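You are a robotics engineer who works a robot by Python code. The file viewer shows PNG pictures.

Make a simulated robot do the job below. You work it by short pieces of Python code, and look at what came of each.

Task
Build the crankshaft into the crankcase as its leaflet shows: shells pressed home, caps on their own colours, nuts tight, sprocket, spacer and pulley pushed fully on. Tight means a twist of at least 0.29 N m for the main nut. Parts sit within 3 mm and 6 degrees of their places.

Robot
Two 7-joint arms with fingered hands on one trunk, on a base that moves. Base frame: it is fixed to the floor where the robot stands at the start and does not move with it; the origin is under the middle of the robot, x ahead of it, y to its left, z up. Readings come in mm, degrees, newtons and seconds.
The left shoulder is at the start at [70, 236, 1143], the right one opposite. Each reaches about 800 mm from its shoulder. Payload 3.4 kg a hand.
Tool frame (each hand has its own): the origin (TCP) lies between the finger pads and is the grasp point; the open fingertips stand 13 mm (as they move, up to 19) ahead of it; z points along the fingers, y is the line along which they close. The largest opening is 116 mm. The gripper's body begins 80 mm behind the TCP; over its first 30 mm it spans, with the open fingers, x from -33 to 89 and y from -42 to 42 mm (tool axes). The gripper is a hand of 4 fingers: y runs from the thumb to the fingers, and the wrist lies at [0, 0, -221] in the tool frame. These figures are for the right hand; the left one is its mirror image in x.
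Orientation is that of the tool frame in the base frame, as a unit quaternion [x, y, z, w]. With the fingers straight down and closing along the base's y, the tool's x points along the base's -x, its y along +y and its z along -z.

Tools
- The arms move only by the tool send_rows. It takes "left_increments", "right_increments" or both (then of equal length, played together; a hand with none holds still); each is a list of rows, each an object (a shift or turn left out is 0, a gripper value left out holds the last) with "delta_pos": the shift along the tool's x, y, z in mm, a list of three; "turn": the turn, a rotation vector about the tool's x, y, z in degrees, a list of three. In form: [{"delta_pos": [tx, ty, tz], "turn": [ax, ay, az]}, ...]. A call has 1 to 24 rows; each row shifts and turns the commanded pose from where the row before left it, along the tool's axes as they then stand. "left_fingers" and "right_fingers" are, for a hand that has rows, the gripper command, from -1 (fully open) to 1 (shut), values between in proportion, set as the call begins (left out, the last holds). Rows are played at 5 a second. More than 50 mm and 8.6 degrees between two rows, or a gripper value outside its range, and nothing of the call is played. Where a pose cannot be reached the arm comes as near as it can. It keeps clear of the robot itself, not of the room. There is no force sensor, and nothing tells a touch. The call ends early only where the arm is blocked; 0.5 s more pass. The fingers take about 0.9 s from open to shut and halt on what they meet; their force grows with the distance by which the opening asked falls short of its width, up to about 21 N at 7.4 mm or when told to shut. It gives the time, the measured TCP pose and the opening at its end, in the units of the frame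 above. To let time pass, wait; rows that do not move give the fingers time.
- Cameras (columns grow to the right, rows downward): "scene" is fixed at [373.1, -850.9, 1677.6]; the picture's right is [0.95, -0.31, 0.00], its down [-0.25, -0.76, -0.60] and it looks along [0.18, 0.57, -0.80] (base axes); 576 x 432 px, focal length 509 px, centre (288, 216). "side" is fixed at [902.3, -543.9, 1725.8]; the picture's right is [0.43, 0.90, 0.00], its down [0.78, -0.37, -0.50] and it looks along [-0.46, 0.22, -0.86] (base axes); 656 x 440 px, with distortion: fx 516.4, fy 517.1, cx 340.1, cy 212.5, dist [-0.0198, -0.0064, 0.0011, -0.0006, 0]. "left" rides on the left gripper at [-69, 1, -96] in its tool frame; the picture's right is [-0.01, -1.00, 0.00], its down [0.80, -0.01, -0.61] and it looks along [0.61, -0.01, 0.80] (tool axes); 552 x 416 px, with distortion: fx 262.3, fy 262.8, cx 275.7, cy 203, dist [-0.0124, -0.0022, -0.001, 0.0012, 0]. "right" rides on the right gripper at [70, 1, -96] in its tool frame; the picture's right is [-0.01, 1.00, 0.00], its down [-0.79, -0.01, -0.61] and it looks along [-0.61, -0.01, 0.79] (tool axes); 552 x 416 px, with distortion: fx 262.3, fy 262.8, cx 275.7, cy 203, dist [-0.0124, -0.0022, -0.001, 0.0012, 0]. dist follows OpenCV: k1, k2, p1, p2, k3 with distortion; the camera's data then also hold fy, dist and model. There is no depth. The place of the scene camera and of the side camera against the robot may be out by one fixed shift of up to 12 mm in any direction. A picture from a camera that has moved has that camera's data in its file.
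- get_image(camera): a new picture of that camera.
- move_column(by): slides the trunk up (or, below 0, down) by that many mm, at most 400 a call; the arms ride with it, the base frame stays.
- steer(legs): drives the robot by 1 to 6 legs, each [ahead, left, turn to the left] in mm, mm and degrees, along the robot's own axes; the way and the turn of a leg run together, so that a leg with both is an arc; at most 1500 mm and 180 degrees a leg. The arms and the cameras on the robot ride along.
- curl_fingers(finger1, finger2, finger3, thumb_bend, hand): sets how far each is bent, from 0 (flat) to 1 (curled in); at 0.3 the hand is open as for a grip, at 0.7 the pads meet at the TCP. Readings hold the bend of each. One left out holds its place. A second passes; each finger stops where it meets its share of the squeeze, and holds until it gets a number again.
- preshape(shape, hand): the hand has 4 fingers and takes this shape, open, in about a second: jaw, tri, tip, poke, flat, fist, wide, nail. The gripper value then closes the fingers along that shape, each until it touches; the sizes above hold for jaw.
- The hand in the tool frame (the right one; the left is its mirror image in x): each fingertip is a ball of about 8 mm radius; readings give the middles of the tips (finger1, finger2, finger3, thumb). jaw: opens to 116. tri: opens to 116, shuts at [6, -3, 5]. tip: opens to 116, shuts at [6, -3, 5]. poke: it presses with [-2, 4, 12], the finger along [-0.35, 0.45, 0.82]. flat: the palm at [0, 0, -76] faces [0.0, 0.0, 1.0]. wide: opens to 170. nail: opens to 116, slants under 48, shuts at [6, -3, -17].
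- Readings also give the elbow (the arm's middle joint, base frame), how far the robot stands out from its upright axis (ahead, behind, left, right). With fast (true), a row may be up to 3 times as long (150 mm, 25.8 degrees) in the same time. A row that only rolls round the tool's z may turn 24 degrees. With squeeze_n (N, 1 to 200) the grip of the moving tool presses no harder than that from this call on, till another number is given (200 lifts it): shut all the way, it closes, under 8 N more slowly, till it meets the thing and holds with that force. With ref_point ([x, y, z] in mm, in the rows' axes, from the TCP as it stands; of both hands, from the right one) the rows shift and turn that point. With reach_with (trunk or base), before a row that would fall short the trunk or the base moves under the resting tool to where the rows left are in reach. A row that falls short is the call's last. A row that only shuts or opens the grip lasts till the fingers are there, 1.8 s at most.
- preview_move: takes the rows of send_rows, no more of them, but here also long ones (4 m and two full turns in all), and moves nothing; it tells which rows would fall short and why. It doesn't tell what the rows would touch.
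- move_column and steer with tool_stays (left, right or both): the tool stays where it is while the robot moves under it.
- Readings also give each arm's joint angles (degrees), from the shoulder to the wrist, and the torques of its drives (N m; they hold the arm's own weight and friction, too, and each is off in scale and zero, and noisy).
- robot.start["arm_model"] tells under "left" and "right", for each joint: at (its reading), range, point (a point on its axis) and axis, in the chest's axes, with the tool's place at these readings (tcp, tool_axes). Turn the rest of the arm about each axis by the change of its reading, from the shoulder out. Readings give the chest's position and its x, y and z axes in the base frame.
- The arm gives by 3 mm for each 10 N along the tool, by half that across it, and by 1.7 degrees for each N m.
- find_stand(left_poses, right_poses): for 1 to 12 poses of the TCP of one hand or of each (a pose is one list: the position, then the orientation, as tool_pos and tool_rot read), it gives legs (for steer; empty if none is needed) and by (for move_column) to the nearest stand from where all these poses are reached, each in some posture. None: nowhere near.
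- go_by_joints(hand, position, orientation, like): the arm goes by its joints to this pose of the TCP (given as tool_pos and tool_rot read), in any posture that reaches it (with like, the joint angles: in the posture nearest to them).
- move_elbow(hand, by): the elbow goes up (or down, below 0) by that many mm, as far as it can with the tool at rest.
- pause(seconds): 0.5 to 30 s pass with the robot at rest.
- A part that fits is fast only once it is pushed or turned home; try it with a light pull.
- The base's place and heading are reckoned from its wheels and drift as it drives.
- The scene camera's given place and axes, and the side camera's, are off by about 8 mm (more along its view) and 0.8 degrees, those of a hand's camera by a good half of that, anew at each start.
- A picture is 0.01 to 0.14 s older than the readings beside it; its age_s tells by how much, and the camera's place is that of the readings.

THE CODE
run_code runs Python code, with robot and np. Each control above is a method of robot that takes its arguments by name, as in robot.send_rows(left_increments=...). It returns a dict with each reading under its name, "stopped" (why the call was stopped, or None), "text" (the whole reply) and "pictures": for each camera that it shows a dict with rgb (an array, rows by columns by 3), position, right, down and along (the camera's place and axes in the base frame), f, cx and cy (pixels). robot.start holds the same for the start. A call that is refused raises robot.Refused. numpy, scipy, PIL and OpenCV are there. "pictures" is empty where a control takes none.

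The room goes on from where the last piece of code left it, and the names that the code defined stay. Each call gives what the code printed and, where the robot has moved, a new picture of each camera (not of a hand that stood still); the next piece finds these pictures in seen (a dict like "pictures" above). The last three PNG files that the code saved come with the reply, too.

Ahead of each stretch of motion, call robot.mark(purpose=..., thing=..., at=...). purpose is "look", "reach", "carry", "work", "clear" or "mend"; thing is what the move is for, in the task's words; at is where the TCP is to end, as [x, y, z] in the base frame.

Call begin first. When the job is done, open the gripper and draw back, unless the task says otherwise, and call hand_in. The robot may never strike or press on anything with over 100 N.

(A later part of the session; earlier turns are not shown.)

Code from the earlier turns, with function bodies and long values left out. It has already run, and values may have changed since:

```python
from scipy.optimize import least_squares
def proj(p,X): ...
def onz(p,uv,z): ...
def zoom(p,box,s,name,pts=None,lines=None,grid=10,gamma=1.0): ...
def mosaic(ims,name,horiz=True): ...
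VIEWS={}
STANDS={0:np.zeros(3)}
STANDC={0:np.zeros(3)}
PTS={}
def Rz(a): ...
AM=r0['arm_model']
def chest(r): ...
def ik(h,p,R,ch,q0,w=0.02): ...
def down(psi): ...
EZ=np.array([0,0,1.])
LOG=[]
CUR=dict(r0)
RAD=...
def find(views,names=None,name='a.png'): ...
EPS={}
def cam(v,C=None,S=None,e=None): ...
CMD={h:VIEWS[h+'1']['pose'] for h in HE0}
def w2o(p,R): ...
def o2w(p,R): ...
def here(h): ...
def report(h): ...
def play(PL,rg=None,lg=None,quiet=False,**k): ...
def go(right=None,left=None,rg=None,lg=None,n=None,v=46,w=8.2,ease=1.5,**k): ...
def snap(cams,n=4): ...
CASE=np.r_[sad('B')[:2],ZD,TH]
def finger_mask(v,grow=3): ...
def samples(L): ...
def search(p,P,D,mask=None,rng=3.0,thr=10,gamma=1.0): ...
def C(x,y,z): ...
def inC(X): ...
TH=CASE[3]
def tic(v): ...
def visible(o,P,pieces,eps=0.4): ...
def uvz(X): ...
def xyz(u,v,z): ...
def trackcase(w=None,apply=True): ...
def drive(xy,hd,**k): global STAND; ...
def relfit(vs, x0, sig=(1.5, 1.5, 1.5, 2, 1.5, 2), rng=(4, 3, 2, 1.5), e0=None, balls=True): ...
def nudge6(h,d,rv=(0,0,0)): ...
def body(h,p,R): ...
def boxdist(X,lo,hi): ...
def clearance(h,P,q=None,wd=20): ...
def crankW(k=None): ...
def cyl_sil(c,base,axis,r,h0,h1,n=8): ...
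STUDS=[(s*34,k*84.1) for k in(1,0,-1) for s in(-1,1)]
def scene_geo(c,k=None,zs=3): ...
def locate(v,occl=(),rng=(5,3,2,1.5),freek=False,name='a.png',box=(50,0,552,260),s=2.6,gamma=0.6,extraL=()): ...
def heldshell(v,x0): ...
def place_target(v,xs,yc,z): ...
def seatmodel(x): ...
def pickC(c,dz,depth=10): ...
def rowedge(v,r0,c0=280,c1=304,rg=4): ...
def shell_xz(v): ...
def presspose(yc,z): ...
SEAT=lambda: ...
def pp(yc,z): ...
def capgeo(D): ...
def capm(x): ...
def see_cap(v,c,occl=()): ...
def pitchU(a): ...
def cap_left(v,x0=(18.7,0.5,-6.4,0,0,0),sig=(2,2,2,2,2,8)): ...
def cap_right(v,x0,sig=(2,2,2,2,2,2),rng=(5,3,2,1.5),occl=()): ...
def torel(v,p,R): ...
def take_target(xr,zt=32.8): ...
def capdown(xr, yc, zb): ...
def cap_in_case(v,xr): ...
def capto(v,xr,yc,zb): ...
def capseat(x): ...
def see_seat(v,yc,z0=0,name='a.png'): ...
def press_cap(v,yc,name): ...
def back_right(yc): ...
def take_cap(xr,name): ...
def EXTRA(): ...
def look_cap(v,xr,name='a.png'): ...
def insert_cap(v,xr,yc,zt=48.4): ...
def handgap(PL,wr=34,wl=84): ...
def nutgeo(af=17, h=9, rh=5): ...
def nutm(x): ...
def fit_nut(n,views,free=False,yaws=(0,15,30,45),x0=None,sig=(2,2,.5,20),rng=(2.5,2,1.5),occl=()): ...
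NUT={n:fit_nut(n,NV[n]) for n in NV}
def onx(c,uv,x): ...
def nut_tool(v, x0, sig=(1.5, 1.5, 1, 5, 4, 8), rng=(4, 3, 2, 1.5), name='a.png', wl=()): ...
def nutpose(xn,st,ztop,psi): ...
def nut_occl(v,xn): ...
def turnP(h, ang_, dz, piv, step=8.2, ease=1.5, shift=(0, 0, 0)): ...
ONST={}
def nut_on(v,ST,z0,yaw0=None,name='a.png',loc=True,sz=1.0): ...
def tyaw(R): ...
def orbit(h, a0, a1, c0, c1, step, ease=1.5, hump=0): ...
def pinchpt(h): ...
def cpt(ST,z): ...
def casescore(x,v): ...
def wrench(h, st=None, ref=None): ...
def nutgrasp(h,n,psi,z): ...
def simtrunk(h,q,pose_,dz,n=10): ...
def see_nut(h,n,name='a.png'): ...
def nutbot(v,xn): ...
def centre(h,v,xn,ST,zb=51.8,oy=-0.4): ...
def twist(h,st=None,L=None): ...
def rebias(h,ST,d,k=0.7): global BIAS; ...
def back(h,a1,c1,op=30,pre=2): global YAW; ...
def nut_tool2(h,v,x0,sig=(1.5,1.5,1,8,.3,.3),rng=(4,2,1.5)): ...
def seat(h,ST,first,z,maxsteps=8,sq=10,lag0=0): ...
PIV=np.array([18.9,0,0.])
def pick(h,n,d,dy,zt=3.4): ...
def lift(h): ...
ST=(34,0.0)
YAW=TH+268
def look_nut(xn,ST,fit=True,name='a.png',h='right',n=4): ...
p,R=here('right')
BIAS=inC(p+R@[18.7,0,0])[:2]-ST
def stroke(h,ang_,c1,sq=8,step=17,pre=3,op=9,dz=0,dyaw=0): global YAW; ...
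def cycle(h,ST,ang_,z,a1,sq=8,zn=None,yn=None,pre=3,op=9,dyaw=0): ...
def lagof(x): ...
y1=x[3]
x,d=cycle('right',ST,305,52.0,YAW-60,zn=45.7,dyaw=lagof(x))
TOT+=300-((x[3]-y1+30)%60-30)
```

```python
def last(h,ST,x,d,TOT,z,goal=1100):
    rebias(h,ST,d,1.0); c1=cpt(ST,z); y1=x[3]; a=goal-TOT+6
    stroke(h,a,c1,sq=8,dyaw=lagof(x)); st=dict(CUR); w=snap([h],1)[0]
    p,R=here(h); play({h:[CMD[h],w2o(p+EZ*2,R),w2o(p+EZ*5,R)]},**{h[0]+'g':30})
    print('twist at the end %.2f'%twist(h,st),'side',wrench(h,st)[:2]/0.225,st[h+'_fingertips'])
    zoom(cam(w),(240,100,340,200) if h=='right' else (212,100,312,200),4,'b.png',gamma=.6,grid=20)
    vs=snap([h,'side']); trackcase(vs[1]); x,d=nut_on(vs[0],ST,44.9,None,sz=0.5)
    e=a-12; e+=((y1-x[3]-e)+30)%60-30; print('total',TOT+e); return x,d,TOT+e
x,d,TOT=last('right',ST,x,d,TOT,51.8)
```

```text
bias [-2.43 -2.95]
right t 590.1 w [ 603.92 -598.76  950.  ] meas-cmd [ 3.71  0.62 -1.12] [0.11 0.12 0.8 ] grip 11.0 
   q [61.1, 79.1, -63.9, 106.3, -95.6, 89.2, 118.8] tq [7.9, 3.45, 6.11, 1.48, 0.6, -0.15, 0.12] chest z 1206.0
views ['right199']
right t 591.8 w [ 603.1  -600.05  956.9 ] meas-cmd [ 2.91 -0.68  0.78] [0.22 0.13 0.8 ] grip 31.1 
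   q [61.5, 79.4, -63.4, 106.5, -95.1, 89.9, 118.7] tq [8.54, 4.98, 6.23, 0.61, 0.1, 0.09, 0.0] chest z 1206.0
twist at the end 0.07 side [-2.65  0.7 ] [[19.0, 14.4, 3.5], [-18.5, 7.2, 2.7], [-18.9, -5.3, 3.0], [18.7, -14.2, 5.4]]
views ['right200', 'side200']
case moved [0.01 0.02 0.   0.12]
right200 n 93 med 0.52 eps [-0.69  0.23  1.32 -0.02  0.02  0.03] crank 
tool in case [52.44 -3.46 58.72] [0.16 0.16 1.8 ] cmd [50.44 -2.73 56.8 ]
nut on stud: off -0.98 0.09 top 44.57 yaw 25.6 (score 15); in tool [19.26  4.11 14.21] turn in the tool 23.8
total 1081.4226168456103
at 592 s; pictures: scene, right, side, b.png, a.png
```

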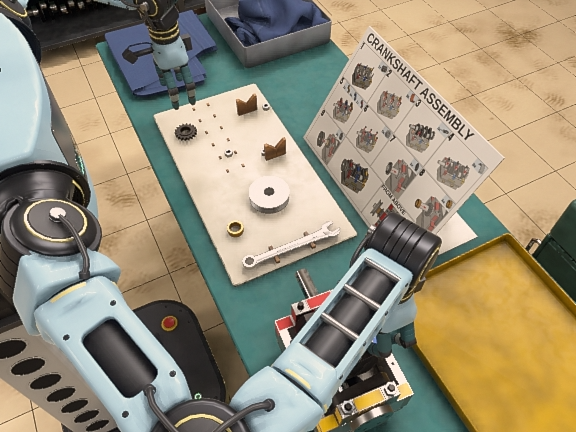

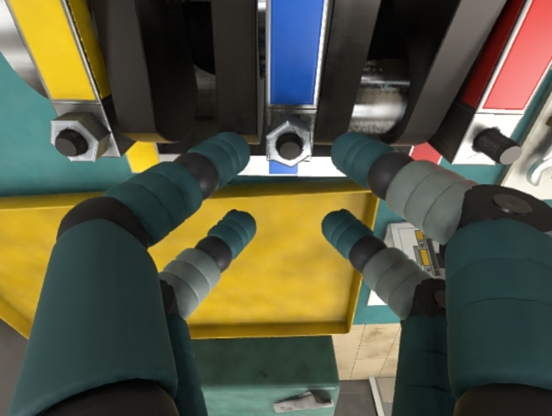

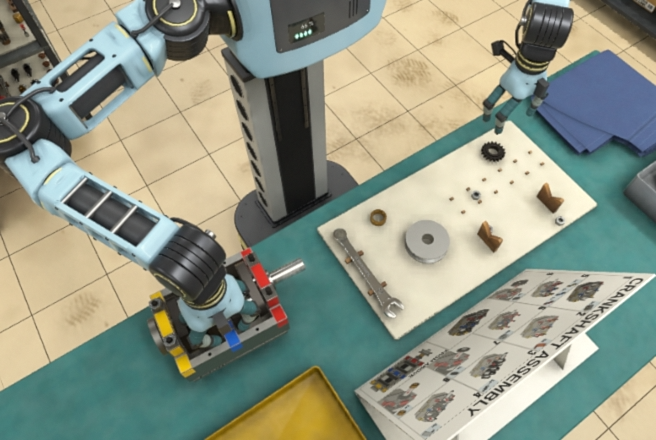

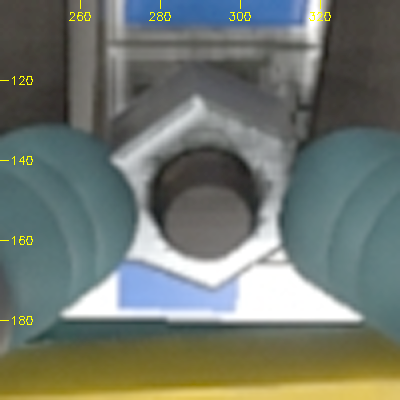

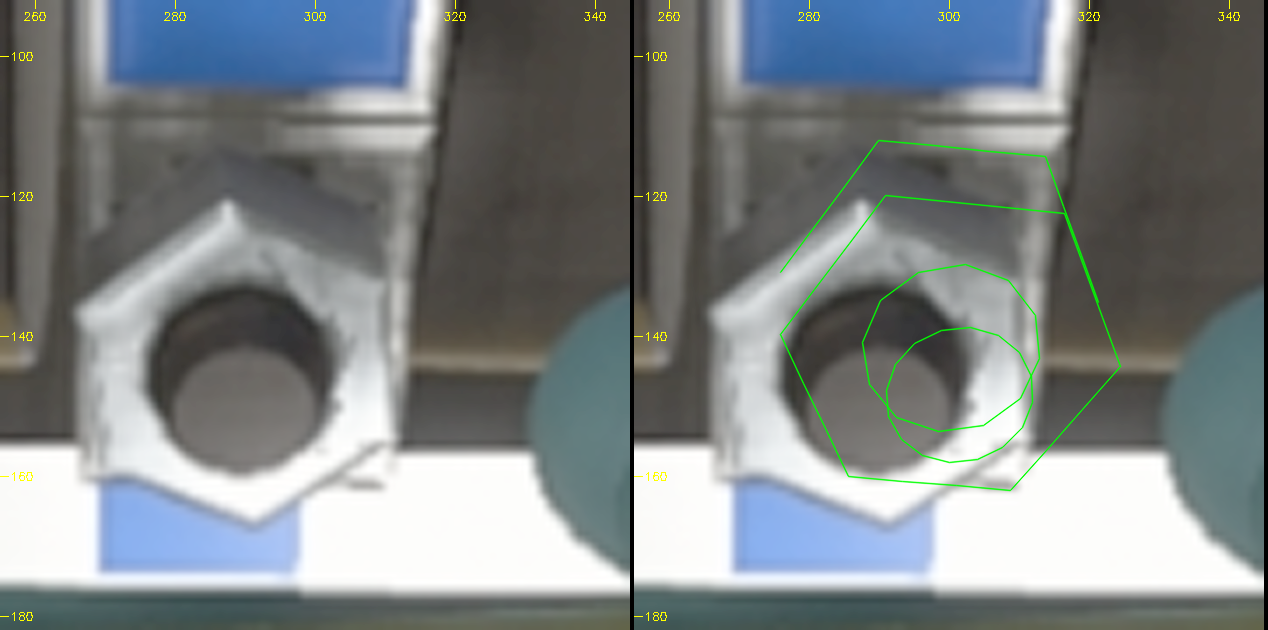

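```python
def locate2(v,occl=(),e0=None):
    # several first guesses; the one with most edges in place wins
    best=None; c0=cam(v,e=np.zeros(6))['position']; L,PC=scene_geo(c0); P,D=samples(L); vi=np.where(visible(c0,P,list(PC)+list(occl)))[0]; P,D=P[vi],D[vi]; fm=finger_mask(v,2)
    e0=np.zeros(3) if e0 is None else np.array(e0,float)[:3]; sg=np.array([2.5,2.5,1.3,.15,.15,.25])
    for dx,dy in ((0,0),(2.5,0),(-2.5,0),(0,2.5),(0,-2.5)):
        e=np.r_[e0+[dx,dy,0],0,0,0]
        for rg in (4,2.5,1.5):
            i,u,n=search(cam(v,e=e),P,D,fm,rg,7,0.6)
            def res(z):
                r=((proj(cam(v,e=z),P[i])-u)*n).sum(1)/0.6; return np.r_[0.6*np.sign(r)*np.sqrt(np.log1p(r**2)),(z-np.r_[e0,0,0,0])/sg]
            e=least_squares(res,e,x_scale=sg,max_nfev=12).x
        sc=np.exp(-(((proj(cam(v,e=e),P[i])-u)*n).sum(1)/0.6)**2).sum()
        if best is None or sc>best[0]: best=(sc,e)
    EPS[v]=best[1]; ELAST[VIEWS[v]['cam']]=best[1][:3]*0.7; print(v,'score %.0f'%best[0],'eps',best[1])
    if 'cmd' in VIEWS[v]: tic(v)
ELAST={'right':np.array([0.3,1.7,-0.5]),'left':np.zeros(3)}
_locate=locate
def locate(v,occl=(),name=None,**k):
    if name or k: return _locate(v,occl,name=name,**k)
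    locate2(v,occl,ELAST[VIEWS[v]['cam']])
import time; t=time.time()
x,d=nut_on('right200',ST,44.9,7,sz=0.7); print(time.time()-t)
```

```text
right200 score 111 eps [-0.1   4.14 -0.99 -0.03 -0.09 -0.03]
tool in case [53.28  0.4  56.41] [0.15 0.05 1.74] cmd [50.44 -2.73 56.8 ]
nut on stud: off 0.11 -0.50 top 44.58 yaw 7.4 (score 28); in tool [19.18 -0.35 11.84] turn in the tool 5.6
3.9691061973571777
at 592 s; pictures: a.png
```

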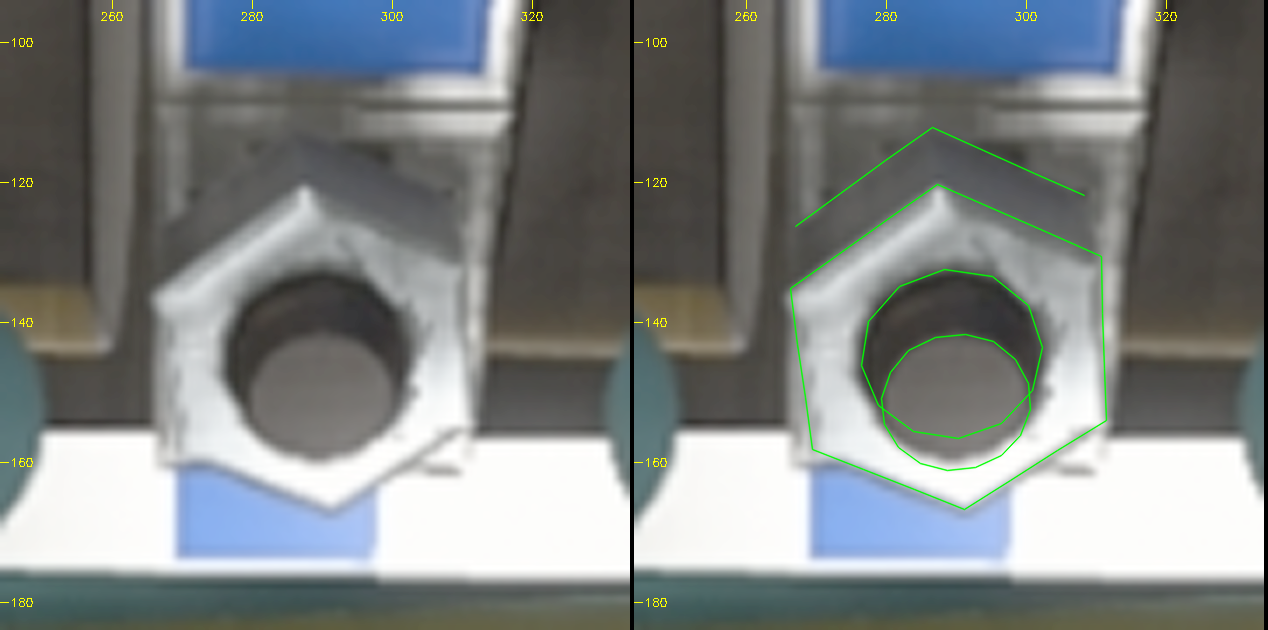

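```python
def snug(h,ST,x,d,z,n=3,step=16,thr=0.13):
    rebias(h,ST,d,0.7); c1=cpt(ST,z); y1=x[3]; ya=YAW+lagof(x)
    for k in range(n):
        stroke(h,step+(5 if k==0 else 0),c1,sq=9,pre=3 if k==0 else 0,step=12,dyaw=lagof(x) if k==0 else 0); T=twist(h); print('   twist %.2f'%T,'side',wrench(h)[:2]/0.225)
        if T>thr or np.abs(wrench(h)[:2]).max()>1.8: break
    p,R=here(h); play({h:[CMD[h],w2o(p+EZ*2,R),w2o(p+EZ*5,R)]},**{h[0]+'g':30})
    vs=snap([h,'side']); trackcase(vs[1]); x,d=nut_on(vs[0],ST,44.7,None,sz=0.5); print('hand turned',ya-YAW,'nut',(y1-x[3])%60); return x,d
x,d=snug('right',ST,x,d,51.5,n=3,step=14)
```

```text
bias [-2.64 -3.28]
right t 593.8 w [ 600.75 -603.92  949.7 ] meas-cmd [ 0.85 -0.18 -1.12] [ 0.11 -0.01  0.65] grip 12.8 
   q [60.1, 79.7, -63.0, 106.1, -95.5, 89.0, 130.6] tq [8.51, 5.62, 6.87, 0.52, -0.27, -0.26, 0.06] chest z 1205.9
   twist 0.06 side [ 0.16 -1.66]
right t 594.8 w [ 599.69 -608.31  949.4 ] meas-cmd [ 0.98 -0.11 -1.42] [0.04 0.23 0.9 ] grip 12.7 
   q [59.5, 80.3, -62.5, 106.1, -95.4, 88.8, 143.8] tq [7.27, 5.21, 5.84, 0.75, 0.14, -0.2, 0.06] chest z 1206.0
   twist 0.04 side [-1.08 -0.03]
right t 596.1 w [ 599.55 -612.1   949.9 ] meas-cmd [ 3.05  0.15 -0.92] [0.   0.   0.74] grip 12.9 
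   q [58.9, 80.9, -62.0, 106.0, -95.3, 88.6, 157.5] tq [8.77, 4.28, 6.94, 0.6, -0.3, -0.72, 0.14] chest z 1205.5
   twist 0.09 side [-2.44 -2.47]
right t 597.9 w [ 600.76 -611.12  953.9 ] meas-cmd [ 4.25  1.15 -1.92] [ 0.07 -0.14  0.74] grip 31.3 
   q [59.2, 81.0, -61.6, 106.5, -95.1, 89.1, 157.8] tq [8.3, 4.65, 6.22, 0.77, 0.08, 0.09, 0.03] chest z 1205.8
views ['right201', 'side201']
case moved [-0.12  0.52  0.    0.03]
right201 score 95 eps [-0.78  3.67  0.05 -0.13 -0.2  -0.02]
tool in case [ 49.91 -11.34  55.09] [  0.06  -0.3  -38.99] cmd [ 45.99 -15.89  56.5 ]
nut on stud: off 0.00 -0.78 top 45.05 yaw 27.2 (score 28); in tool [19.05 -1.82  9.95] turn in the tool 6.1
hand turned 47.0 nut 40.210139702444884
at 598 s; pictures: scene, right, side, a.png
```

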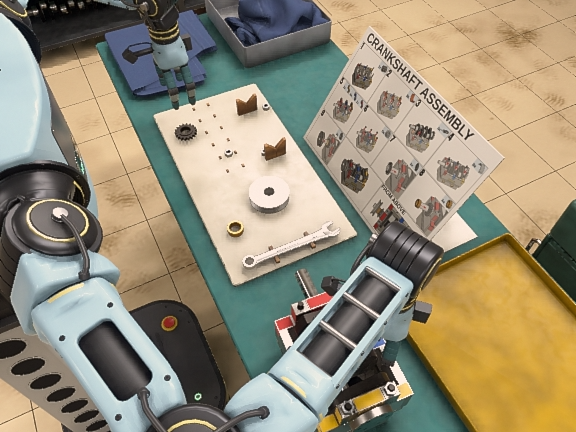

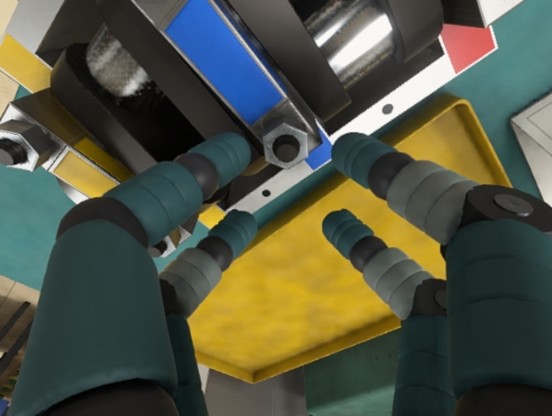

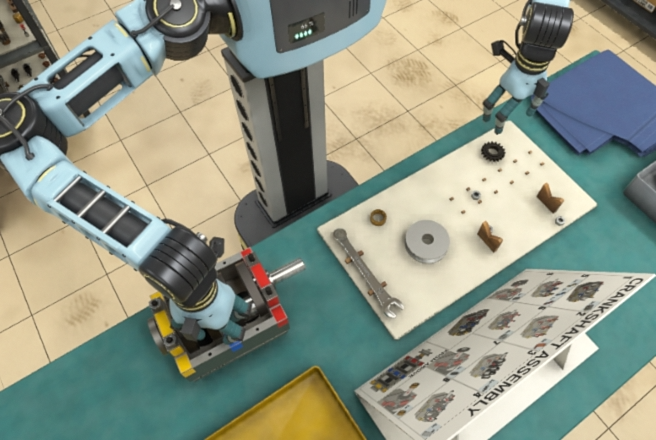

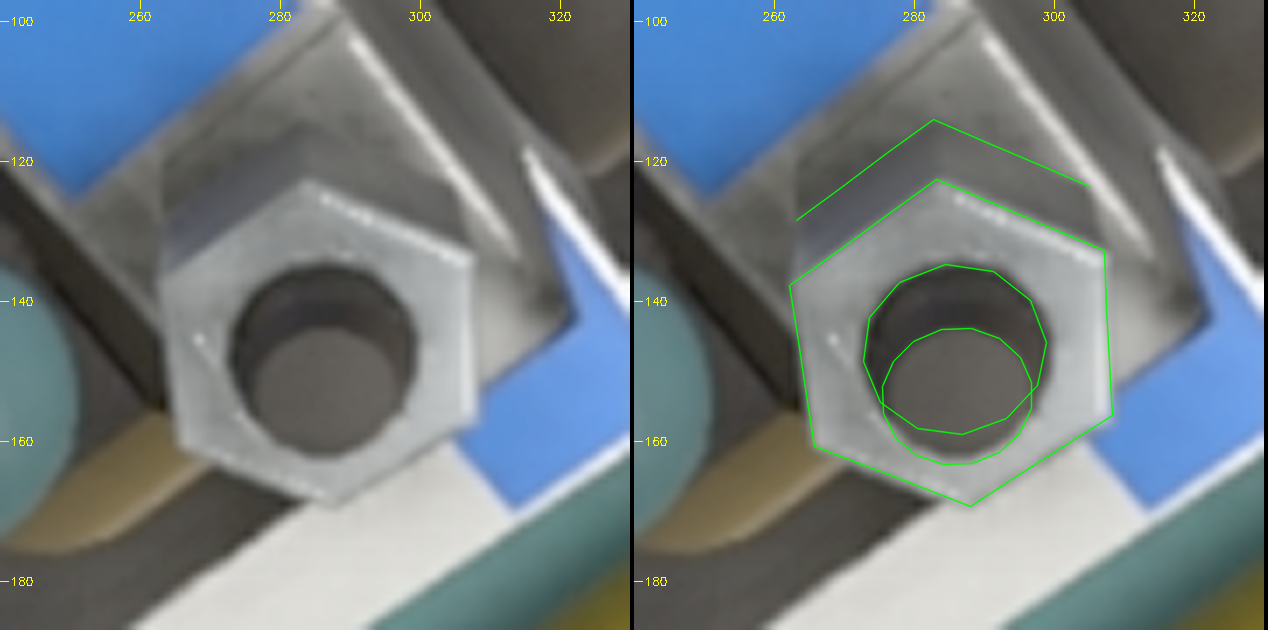

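```python
rebias('right',ST,d,0.5); back('right',TH+x[3]+60,cpt(ST,51.5),pre=0)
v=snap(['right'])[0]; x,d=nut_on(v,ST,44.8,x[3],sz=0.5,name=None)
x,d=snug('right',ST,x,d,51.5,n=6,step=15,thr=0.14)
```

```text
bias [-3.2  -4.47]
right t 600.2 w [ 584.14 -580.71  953.6 ] meas-cmd [ 3.83  2.27 -0.22] [0.24 0.25 0.64] grip 31.4 
   q [61.5, 81.0, -64.5, 112.2, -94.8, 89.0, 36.9] tq [7.58, 5.06, 6.04, 0.83, 0.05, 0.05, -0.03] chest z 1205.4
views ['right202']
right202 score 147 eps [-0.43  2.23 -0.1  -0.15 -0.05  0.04]
tool in case [36.11 18.09 54.35] [ 0.19  0.12 87.9 ] cmd [31.74 14.4  54.5 ]
nut on stud: off -0.05 -0.41 top 44.70 yaw 26.6 (score 32); in tool [18.57  1.45  9.65] turn in the tool -1.3
bias [-4.2  -4.19]
right t 602.0 w [ 588.32 -582.76  949.9 ] meas-cmd [ 2.39  1.08 -0.92] [0.21 0.29 1.07] grip 13.6 
   q [60.6, 80.1, -64.0, 110.9, -95.4, 88.9, 56.7] tq [7.69, 4.45, 6.13, 1.17, 0.31, 0.19, 0.08] chest z 1205.7
   twist 0.05 side [-1.61 -0.05]
right t 603.4 w [ 593.17 -586.32  949.1 ] meas-cmd [ 2.87 -0.23 -1.72] [0.15 0.21 0.86] grip 13.6 
   q [60.2, 79.5, -63.4, 109.7, -95.7, 89.1, 70.9] tq [7.44, 4.37, 4.99, 0.74, 0.33, 0.29, 0.19] chest z 1205.7
   twist 0.16 side [-1.8   0.74]
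right t 605.1 w [ 591.46 -587.2   953.8 ] meas-cmd [ 1.17 -1.13 -2.02] [0.2  0.11 0.76] grip 31.6 
   q [60.6, 79.9, -63.0, 110.0, -95.1, 89.7, 71.1] tq [8.36, 5.34, 6.26, 0.54, 0.09, 0.11, -0.03] chest z 1203.9
views ['right203', 'side203']
case moved [-0.04  0.17 -0.    0.03]
right203 score 105 eps [ 0.38  4.05  1.14 -0.06  0.01 -0.04]
tool in case [43.94 13.54 55.99] [ 0.21  0.13 52.3 ] cmd [41.57 10.43 56.5 ]
nut on stud: off 0.12 -0.44 top 44.73 yaw 9.2 (score 27); in tool [17.06 -0.82 11.26] turn in the tool 16.9
hand turned 35.0 nut 17.411785989717167
at 605 s; pictures: scene, right, side, a.png
```

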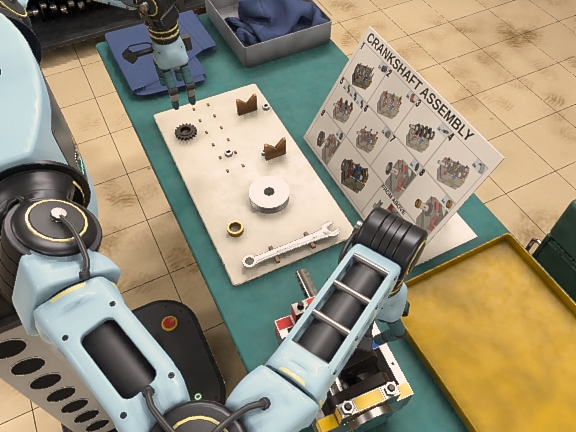

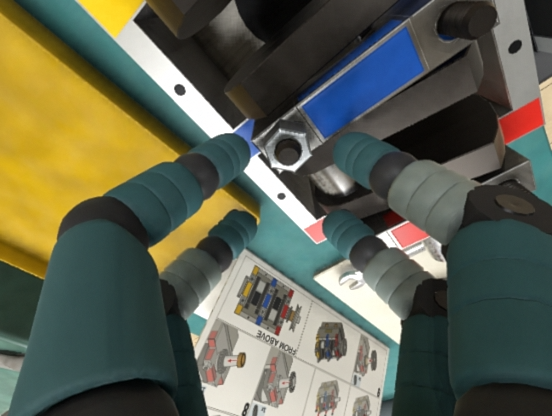

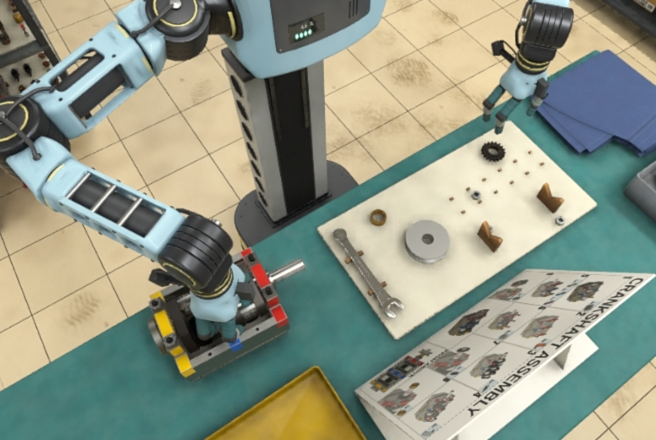

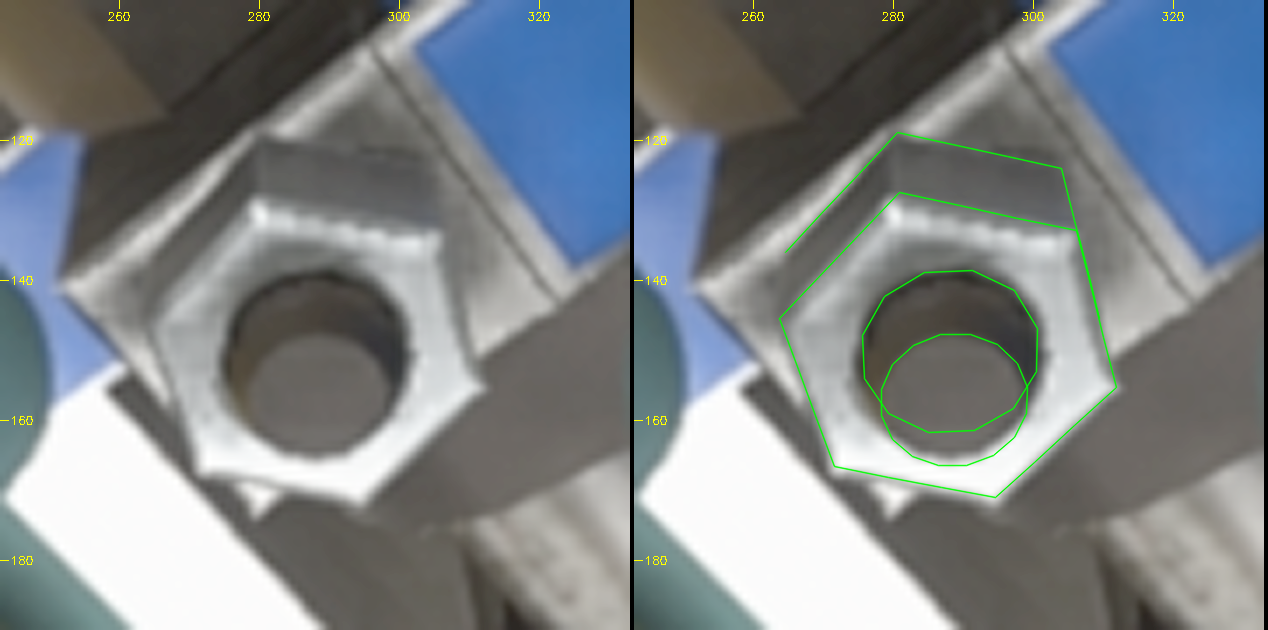

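```python
ONST[ST]=(44.8,9.2)
print(sorted({tuple(np.round(l['robot x, y, heading'],0)) for l in LOG if 'robot x, y, heading' in l}))
print({k:CUR[k] for k in CUR if 'stand' in k or 'out' in k})
c=cam('side203')
for u in ((35,170),(62,165),(88,118),(0,185)): print(u,uvz(onz(c,np.array(u,float),0)).round())
print(STANDS,STANDC)
print('case uv',uvz(CASE[:3]),TH,[ (s,uvz(C(s[0],s[1],0)).round()) for s in STUDS])
print({n:uvz(NUT[n][:3]).round() for n in NUT}, {k:np.round(PTS[k]) for k in PTS})
print(chest(CUR), AM['left']['point'][1], AM['left']['range'])
```

```text
[(np.float64(81.0), np.float64(-801.0), np.float64(22.0)), (np.float64(94.0), np.float64(-156.0), np.float64(20.0)), (np.float64(119.0), np.float64(-278.0), np.float64(9.0))]
{'stands out': [484.0, 263.0, 571.0, 567.0], "left joints allow a turn about the tool's z of": [310.0, -40.0], "right joints allow a turn about the tool's z of": [100.0, -240.0]}
(35, 170) [ -856. -1054.    -0.]
(62, 165) [-820. -952.    0.]
(88, 118) [-1004.  -778.    -0.]
(0, 185) [ -861. -1196.     0.]
{0: array([0., 0., 0.]), 1: array([-2.12, -1.05, -0.26]), 2: array([-2.58, -1.23, -0.26]), 3: array([-1.3 , -2.96, -0.73])} {0: array([0., 0., 0.]), 1: array([ 480., -300.,    0.]), 2: array([ 520., -400.,    0.]), 3: array([ 520., -400.,    0.])}
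case uv [ 467.77 -664.99  899.32] 3.7843528110535485 [((-34, 84.1), array([ 439., -579.,  899.])), ((34, 84.1), array([ 507., -583.,  899.])), ((-34, 0.0), array([ 434., -663.,  899.])), ((34, 0.0), array([ 502., -667.,  899.])), ((-34, -84.1), array([ 429., -747.,  899.])), ((34, -84.1), array([ 496., -751.,  899.]))]
{'nut1': array([ 538., -342.,  800.]), 'nut2': array([ 614., -328.,  800.]), 'nut3': array([ 613., -272.,  800.]), 'nut4': array([496., -95., 800.]), 'nut5': array([640.,  13., 800.]), 'nut6': array([ 575., -134.,  800.])} {'hNR': array([ 493., -573.,  901.]), 'hFR': array([ 629., -555.,  901.]), 'hNY': array([ 504., -657.,  901.]), 'hFY': array([ 640., -639.,  901.]), 'tRN': array([ 523., -527.,  951.]), 'tRF': array([ 589., -518.,  951.]), 'tBN': array([ 533., -610.,  951.]), 'tBF': array([ 600., -601.,  951.]), 'tYN': array([ 544., -693.,  951.]), 'tYF': array([ 611., -684.,  951.]), 'cRN': array([ 480., -522.,  901.]), 'cRF': array([ 629., -503.,  901.]), 'cYF': array([ 654., -689.,  901.]), 'capY_N': array([ 448., -301.,  826.]), 'capY_F': array([ 515., -287.,  826.]), 'capB_R': array([452., -84., 826.]), 'capB_L': array([462., -17., 826.]), 'capR_N': array([443.,  22., 826.]), 'capR_F': array([510.,  31., 826.]), 'pulley': array([ 555., -183.,  812.]), 'spacer': array([ 465., -245.,  801.]), 'sprock': array([424.,  69., 802.]), 'nut1': array([ 578., -269.,  799.]), 'nut2': array([ 651., -247.,  799.]), 'nut3': array([ 642., -191.,  799.]), 'nut4': array([505., -30., 799.]), 'peg1': array([459., 146., 795.]), 'peg2': array([489., -81., 795.]), 'peg3': array([527., -76., 795.]), 'trayNL': array([357., 163., 786.]), 'trayNR': array([ 428., -370.,  788.]), 'trayFR': array([ 704., -333.,  789.]), 'nose': array([576., 179., 845.]), 'flange': array([611., -90.,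 845.]), 'ring': array([ 470., -335.,  807.]), 'nut5': array([634.,  95., 799.]), 'nut6': array([585., -61., 792.])}
(array([ 121.8, -274.3, 1203.9]), array([[ 0.99, -0.16,  0.  ],
       [ 0.16,  0.99,  0.  ],
       [-0.  ,  0.  ,  1.  ]])) [67.7, 238.0, -0.2] [[-66.0, 170.0], [-23.0, 147.0], [-147.0, 147.0], [2.0, 144.0], [-164.0, 164.0], [-115.0, 115.0], [-172.0, 172.0]]
at 605 s; pictures: none, as the robot has not moved
```

```python
v=snap(['left'])[0]; zoom(cam(v),(0,0,552,416),2,'a.png',grid=50)
def chest_at(u,v_,hd,z): return (np.r_[xyz(u,v_,0)[:2],z],Rz(hd))
print('chest now uv',uvz(o2w(chest(CUR)[0],np.eye(3))[0]))
def reach(h,ch,p):
    sh=ch[0]+ch[1]@np.array(AM[h]['point'][1]); return np.linalg.norm(p-sh)
T={'n5':xyz(655,1.5,1025),'n4':xyz(496,-95,1025),'n6':xyz(570,-110,1025),'bn':C(-34,0,272),'rn':C(-34,84,272),'rf':C(34,84,272)}
for u,v_,hd,z in ((88,-440,7.4,1200),(100,-430,7.4,1160),(100,-400,-5,1160),(105,-410,0,1160),(110,-400,-5,1150),(100,-370,-15,1160)):
    ch=chest_at(u,v_,hd,z); print((u,v_,hd,z),{k:round(reach('left',ch,p)+(19 if k[0]!='n' else 0)) for k,p in T.items()},'right:',[round(reach('right',ch,p)) for p in (C(0,0,272),xyz(510,-385,1035),C(0,-320,0))])
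```

```text
views ['left204']
chest now uv [  86.06 -285.67 1203.9 ]
(88, -440, 7.4, 1200) {'n5': 567, 'n4': 397, 'n6': 459, 'bn': 558, 'rn': 492, 'rf': 538} right: [314, 486, 522]
(100, -430, 7.4, 1160) {'n5': 541, 'n4': 368, 'n6': 432, 'bn': 560, 'rn': 492, 'rf': 537} right: [300, 459, 499]
(100, -400, -5, 1160) {'n5': 493, 'n4': 322, 'n6': 384, 'bn': 546, 'rn': 474, 'rf': 514} right: [353, 488, 543]
(105, -410, 0, 1160) {'n5': 507, 'n4': 334, 'n6': 398, 'bn': 552, 'rn': 481, 'rf': 522} right: [326, 471, 522]
(110, -400, -5, 1150) {'n5': 482, 'n4': 309, 'n6': 372, 'bn': 543, 'rn': 469, 'rf': 509} right: [343, 477, 532]
(100, -370, -15, 1160) {'n5': 459, 'n4': 289, 'n6': 350, 'bn': 539, 'rn': 463, 'rf': 499} right: [398, 508, 589]
at 605 s; pictures: a.png
```

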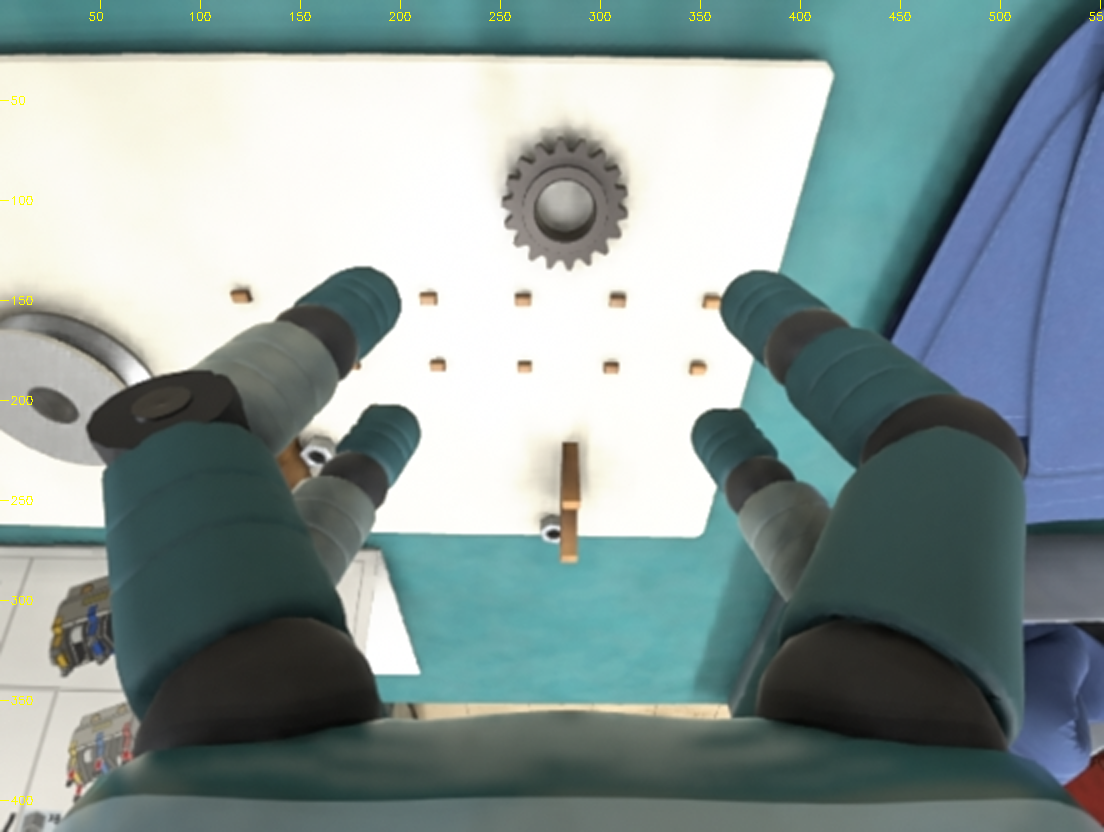

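```python
lo_,hi_=np.array(AM['left']['range']).T
def marg(h,q): lo,hi=np.array(AM[h]['range']).T; m=np.minimum(q-lo,hi-q)[:6]; return 'J%d %.0f'%(m.argmin()+1,m.min())
for u,v_,hd,z in ((100,-420,0,1170),(100,-400,-10,1170),(100,-390,-15,1170),(100,-370,-20,1170),(100,-420,-10,1200),(90,-400,-18,1200)):
    ch=chest_at(u,v_,hd,z); print((u,v_,hd,z))
    for k,p,psi in (('n5',xyz(655,1.5,804),150),('n4',xyz(480,-95,804),0),('bn',C(-34,-19,51),90),('rf',C(53,84,51),90),('rf2',C(34,65,51),90)):
        q,e=ik('left',p,down(psi),ch,np.array([70,30,-85,80,-100,85,0.]),w=0.01); print('   ',k,q.round(),'err %.1f'%e,marg('left',q))
```

```text
(100, -420, 0, 1170)
    n5 [ 65.  63. -80.  65. -95.  74.  62.] err 0.0 J6 41
    n4 [  63.   89.  -92.  122. -106.   66.  -54.] err 0.0 J4 22
    bn [ 90. -23. -90.  63. -90.  87.  86.] err 13.1 J2 0
    rf [  82.   -8.  -80.   68. -101.   97.   74.] err 0.0 J2 15
    rf2 [  82.  -11.  -80.   67. -102.   97.   77.] err 0.0 J2 12
(100, -400, -10, 1170)
    n5 [ 64.  81. -86.  78. -89.  68.  67.] err 0.0 J6 47
    n4 [  60.  104.  -95.  129. -108.   60.  -50.] err 0.0 J4 15
    bn [  82.  -19.  -80.   61. -103.   97.   89.] err 0.0 J2 4
    rf [  81.    4.  -79.   77. -101.   98.   82.] err 0.0 J6 17
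    rf2 [  81.    0.  -79.   76. -101.   98.   84.] err 0.0 J6 17
(100, -390, -15, 1170)
    n5 [ 64.  90. -90.  83. -87.  64.  68.] err 0.0 J6 51
    n4 [  58.  111.  -97.  132. -108.   56.  -48.] err 0.0 J4 12
    bn [  81.  -14.  -80.   65. -103.   98.   92.] err 0.0 J2 9
    rf [  81.   10.  -78.   82. -101.   99.   85.] err 0.0 J6 16
    rf2 [  81.    6.  -79.   80. -101.   99.   88.] err 0.0 J6 16
(100, -370, -20, 1170)
    n5 [ 65.  97. -94.  88. -86.  61.  71.] err 0.0 J2 50
    n4 [  56.  116.  -99.  136. -110.   53.  -44.] err 0.0 J4 8
    bn [  82.  -11.  -79.   65. -103.   98.   94.] err 0.0 J2 12
    rf [  80.   13.  -78.   83. -100.   99.   88.] err 0.0 J6 16
    rf2 [  80.    9.  -78.   81. -101.   99.   90.] err 0.0 J6 16
(100, -420, -10, 1200)
    n5 [ 60.  79. -87.  71. -87.  63.  62.] err 0.0 J6 52
    n4 [  57.  102.  -98.  124. -109.   54.  -52.] err 0.0 J4 20
    bn [  77.  -14.  -81.   69. -106.   96.   91.] err 0.0 J2 9
    rf [  77.    8.  -80.   82. -104.   97.   82.] err 0.0 J6 18
    rf2 [  77.    5.  -80.   82. -104.   97.   85.] err 0.0 J6 18
(90, -400, -18, 1200)
    n5 [ 61.  89. -94.  77. -82.  58.  63.] err 0.0 J3 53
    n4 [  55.  110. -101.  127. -110.   48.  -49.] err 0.0 J4 17
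    bn [  77.   -6.  -80.   72. -106.   97.   94.] err 0.0 J2 17
    rf [  77.   17.  -79.   86. -103.   97.   86.] err 0.0 J6 18
    rf2 [  76.   13.  -79.   85. -104.   97.   88.] err 0.0 J6 18
at 605 s; pictures: none, as the robot has not moved
```

```python
TL=[('n5',xyz(655,1.5,804),150),('n4',xyz(480,-95,804),0),('bn',C(-34,-19,51),90),('bn2',C(-20,-14,51),90),('rf',C(53,84,51),90),('spk',xyz(429,14,805),187),('spc',xyz(430,-303,805),187)]
TR=[('span',xyz(500,-390,815),190),('rn',C(-100,130,45),0),('rf',C(100,140,45),180),('yn',C(-110,-110,45),0),('yf',C(120,-84,45),180)]
def mg(h,q): lo,hi=np.array(AM[h]['range']).T; m=np.minimum(q-lo,hi-q)[:6]; m[3]=min(q[3]-25,144-q[3]); return m.min()
for u,v_,hd,z in ((100,-440,0,1200),(100,-460,0,1200),(105,-440,-3,1200),(105,-470,3,1200),(110,-450,0,1220),(85,-450,0,1200),(85,-430,-4,1200),(70,-450,0,1180)):
    ch=chest_at(u,v_,hd,z); o=[]
    for h,TT in (('left',TL),('right',TR)):
        for k,p,psi in TT:
            q,e=ik(h,p,down(psi),ch,np.array([70,30,-85,80,-100,85,0.]),w=0.01); o.append('%s %.0f'%(k,mg(h,q)-e))
    print((u,v_,hd,z),o)
```

```text
(100, -440, 0, 1200) ['n5 32', 'n4 27', 'bn -1', 'bn2 -0', 'rf 19', 'spk 31', 'spc 16', 'span 19', 'rn 10', 'rf 23', 'yn -1', 'yf 25']
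(100, -460, 0, 1200) ['n5 28', 'n4 29', 'bn 4', 'bn2 5', 'rf 19', 'spk 34', 'spc 14', 'span 15', 'rn -25', 'rf 23', 'yn -5', 'yf 24']
(105, -440, -3, 1200) ['n5 38', 'n4 24', 'bn 4', 'bn2 5', 'rf 19', 'spk 29', 'spc 12', 'span 16', 'rn -18', 'rf 23', 'yn 1', 'yf 24']
(105, -470, 3, 1200) ['n5 23', 'n4 31', 'bn 2', 'bn2 3', 'rf 19', 'spk 36', 'spc 15', 'span 18', 'rn -31', 'rf 23', 'yn -16', 'yf 24']
(110, -450, 0, 1220) ['n5 31', 'n4 29', 'bn 2', 'bn2 3', 'rf 20', 'spk 34', 'spc 16', 'span 17', 'rn -19', 'rf 25', 'yn -6', 'yf 27']
(85, -450, 0, 1200) ['n5 23', 'n4 31', 'bn 2', 'bn2 2', 'rf 20', 'spk 35', 'spc 18', 'span 16', 'rn -18', 'rf 23', 'yn 2', 'yf 24']
(85, -430, -4, 1200) ['n5 33', 'n4 27', 'bn 2', 'bn2 3', 'rf 20', 'spk 31', 'spc 16', 'span 14', 'rn -8', 'rf 24', 'yn 7', 'yf 25']
(70, -450, 0, 1180) ['n5 18', 'n4 32', 'bn 1', 'bn2 2', 'rf 19', 'spk 36', 'spc 18', 'span 15', 'rn 15', 'rf 22', 'yn 5', 'yf 22']
at 605 s; pictures: none, as the robot has not moved
```

```python
TR=[('n5',xyz(658,19,804),25),('n4',xyz(515,-95,804),0),('n4b',xyz(477,-95,804),177),('n6',xyz(570,-108,804),97),('bn',C(-34,-19,51),270),('bn2',C(-53,0,51),180),('rf',C(53,84,51),0),('rn',C(-53,84,51),180)]
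for u,v_,hd,z in ((100,-60,15,1200),(100,-90,20,1180),(90,-60,20,1180),(100,-100,25,1170),(100,-40,10,1200),(105,-70,20,1200),(85,-40,15,1180)):
    ch=chest_at(u,v_,hd,z); o=[]
    for k,p,psi in TR:
        q,e=ik('right',p,down(psi),ch,np.array([70,50,-80,80,-100,85,0.]),w=0.01); o.append('%s %.0f(J4 %.0f J7 %.0f)'%(k,mg('right',q)-e,q[3],q[6]))
    print((u,v_,hd,z),o)
c=cam('left204'); zoom(c,(255,205,315,295),9,'a.png',gamma=1.3)
for u in ((281.5,254.5),(290,254.5),(280.5,280.5),(288.5,280.5)): print(uvz(onz(c,np.array(u),835)))
for u in ((281.5,221),(289.5,221)): print(uvz(onz(c,np.array(u),790.3)))
```

```text
(100, -60, 15, 1200) ['n5 -3(J4 22 J7 116)', 'n4 18(J4 102 J7 164)', 'n4b 34(J4 110 J7 5)', 'n6 32(J4 91 J7 67)', 'bn -8(J4 97 J7 -172)', 'bn2 30(J4 94 J7 -99)', 'rf 32(J4 91 J7 98)', 'rn 27(J4 112 J7 -83)']
(100, -90, 20, 1180) ['n5 10(J4 35 J7 125)', 'n4 15(J4 106 J7 170)', 'n4b 31(J4 113 J7 11)', 'n6 30(J4 95 J7 72)', 'bn -12(J4 103 J7 -172)', 'bn2 19(J4 102 J7 -96)', 'rf 31(J4 99 J7 102)', 'rn 17(J4 120 J7 -81)']
(90, -60, 20, 1180) ['n5 17(J4 42 J7 124)', 'n4 18(J4 107 J7 169)', 'n4b 29(J4 115 J7 7)', 'n6 32(J4 96 J7 69)', 'bn -20(J4 98 J7 -172)', 'bn2 23(J4 93 J7 -101)', 'rf 30(J4 91 J7 96)', 'rn 20(J4 112 J7 -86)']
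(100, -100, 25, 1170) ['n5 23(J4 48 J7 131)', 'n4 12(J4 110 J7 172)', 'n4b 27(J4 117 J7 15)', 'n6 30(J4 101 J7 76)', 'bn -24(J4 106 J7 -172)', 'bn2 11(J4 104 J7 -98)', 'rf 30(J4 103 J7 101)', 'rn 8(J4 122 J7 -82)']
(100, -40, 10, 1200) ['n5 -18(J4 11 J7 109)', 'n4 18(J4 99 J7 160)', 'n4b 34(J4 107 J7 1)', 'n6 32(J4 87 J7 62)', 'bn -4(J4 92 J7 -172)', 'bn2 34(J4 87 J7 -100)', 'rf 30(J4 83 J7 95)', 'rn 35(J4 107 J7 -84)']
(105, -70, 20, 1200) ['n5 17(J4 42 J7 126)', 'n4 18(J4 107 J7 168)', 'n4b 30(J4 114 J7 10)', 'n6 33(J4 97 J7 71)', 'bn -18(J4 101 J7 -172)', 'bn2 20(J4 97 J7 -100)', 'rf 35(J4 96 J7 98)', 'rn 17(J4 116 J7 -85)']
(85, -40, 15, 1180) ['n5 3(J4 28 J7 116)', 'n4 19(J4 103 J7 164)', 'n4b 32(J4 112 J7 2)', 'n6 31(J4 91 J7 64)', 'bn -14(J4 93 J7 -172)', 'bn2 31(J4 86 J7 -102)', 'rf 28(J4 83 J7 93)', 'rn 30(J4 106 J7 -86)']
[574.54  17.31 835.  ]
[574.36  26.45 835.  ]
[619.77  17.33 835.  ]
[619.56  26.78 835.  ]
[565.78  17.61 790.3 ]
[565.61  27.13 790.3 ]
at 605 s; pictures: a.png
```

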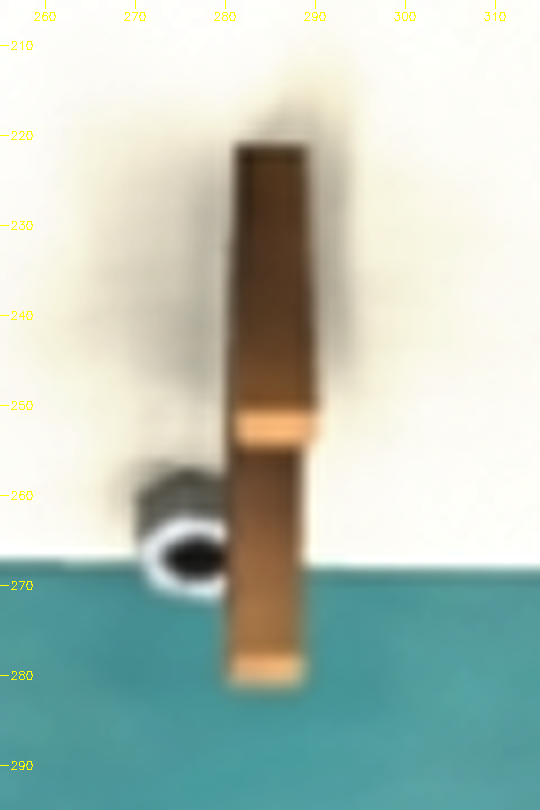

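```python
p,R=here('right')
robot.mark(purpose='clear',thing='third main nut',at=[float(x) for x in w2o(p+[0,0,50],R)[0]])
go(right=[(p+[0,0,12],R,14),(p+[-10,10,50],Rz(12)@R)],rg=28,squeeze_n=5)
robot.mark(purpose='reach',thing='fourth main nut',at=[float(x) for x in w2o(np.r_[NUT['nut4'][:2],826],R)[0]])
tgt=w2o(xyz(98,-68,0),np.eye(3))[0]; print(tgt)
drive(tgt[:2],20.7)
report('right'); report('left')
vs=snap(['right','left','side']); trackcase(vs[2])
for n in ('pulley','spacer','sprock','nut4','nut5'): print(n,n in RAD)
F=find(vs[:2],['pulley','spacer','sprock','nut4','nut5','ring','peg1','peg2','peg3'])
```

```text
right t 606.4 w [ 582.18 -577.58 1005.9 ] meas-cmd [ 1.9  -1.5   0.08] [ 0.16 -0.03  0.54] grip 26.8 
   q [65.0, 80.4, -58.8, 113.4, -91.1, 97.4, 62.1] tq [8.18, 3.57, 6.21, 0.55, 0.09, 0.08, -0.03] chest z 1203.9
[102.85 -57.13   0.  ]
base [100.1, -49.7, 21.4] t 608.5
right t 608.5 w [ 619.28 -240.23 1006.4 ] meas-cmd [1.09 0.56 0.58] [ 0.16 -0.01  0.63] grip 26.8 
   q [65.0, 80.3, -58.8, 113.3, -91.1, 97.4, 62.1] tq [7.47, 4.72, 5.83, 0.67, 0.01, -0.05, 0.06] chest z 1205.5
left t 608.5 w [325.62 354.66 928.5 ] meas-cmd [-0.17 -0.05 -1.5 ] [-0.2  -0.15  0.06] grip 69.9 
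   q [33.7, 79.5, -42.8, 131.9, -102.3, 89.2, 137.8] tq [3.45, 8.35, 4.86, 2.34, 0.04, -0.07, 0.01] chest z 1205.5
views ['right205', 'left205', 'side205']
case moved [ 0.33 -2.71 -0.    0.12]
pulley True
spacer False
sprock False
nut4 True
nut5 True
Traceback (most recent call last):
  File "code241", line 10, in <module>
    F=find(vs[:2],['pulley','spacer','sprock','nut4','nut5','ring','peg1','peg2','peg3'])
  File "code14", line 34, in find
    u=blob(v,PTS[n],RAD[n],win=1.9 if n[0]=='h' else 1.45)
                    ~~~^^^
KeyError: 'spacer'
at 609 s; pictures: scene, right, left, side
```

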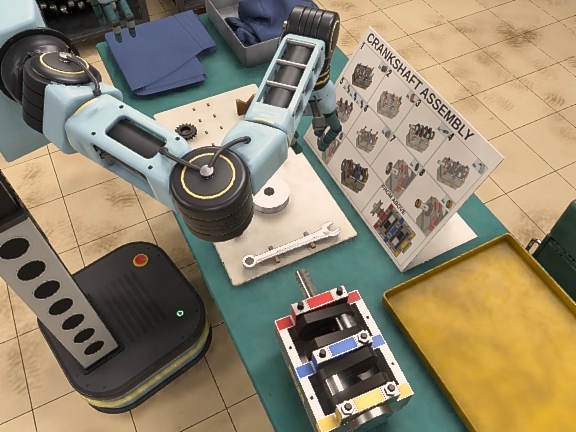

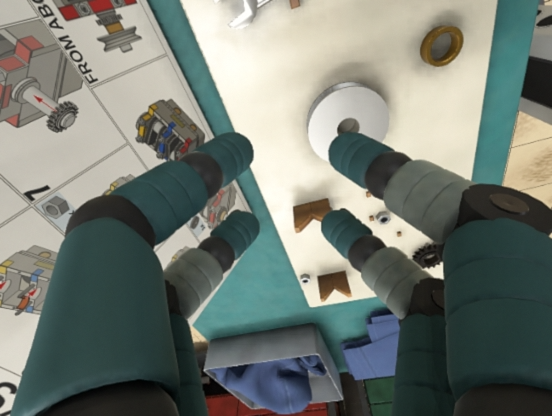

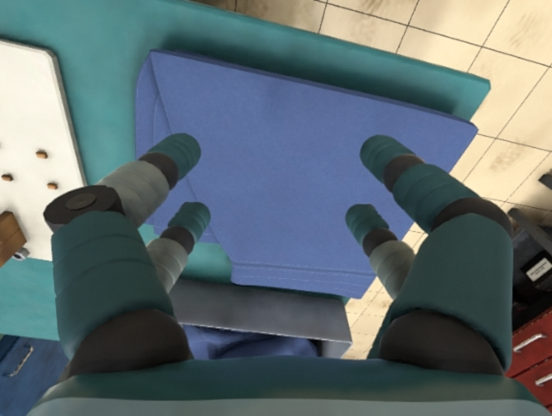

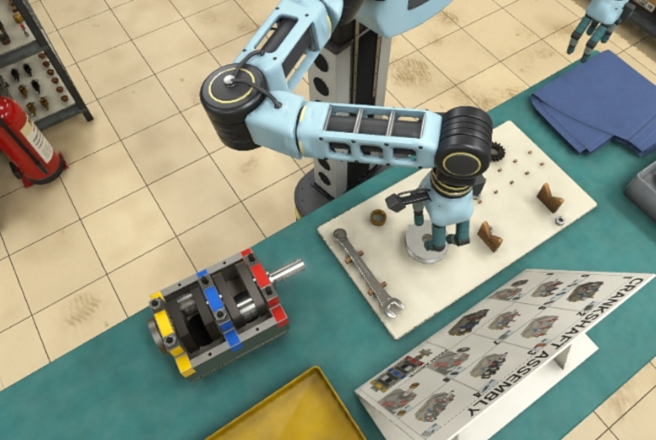

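```python
print(RAD.keys())
c=cam('right205'); names=['pulley','spacer','sprock','nut4','nut5','peg2','peg3','nut6']
P=np.array([PTS[n] for n in names]); u=proj(c,P); print(dict(zip(names,u.round(1).tolist())))
mosaic([zoom(c,(400,15,480,85),6,None,pts=u,gamma=1),zoom(c,(355,195,425,250),7,None,pts=u),zoom(c,(290,260,330,300),7,None,pts=u)],'a.png')
```

```text
dict_keys(['hNR', 'hFR', 'hNY', 'hFY', 'capY_N', 'capY_F', 'capB_R', 'capB_L', 'capR_N', 'capR_F', 'nut1', 'nut2', 'nut3', 'nut4', 'nut5', 'pulley'])
{'pulley': [349.5, 127.5], 'spacer': [442.1, 46.6], 'sprock': [430.1, 258.2], 'nut4': [383.5, 219.2], 'nut5': [304.4, 280.4], 'peg2': [397.5, 187.1], 'peg3': [368.1, 194.4], 'nut6': [326.6, 207.1]}
at 609 s; pictures: a.png
```

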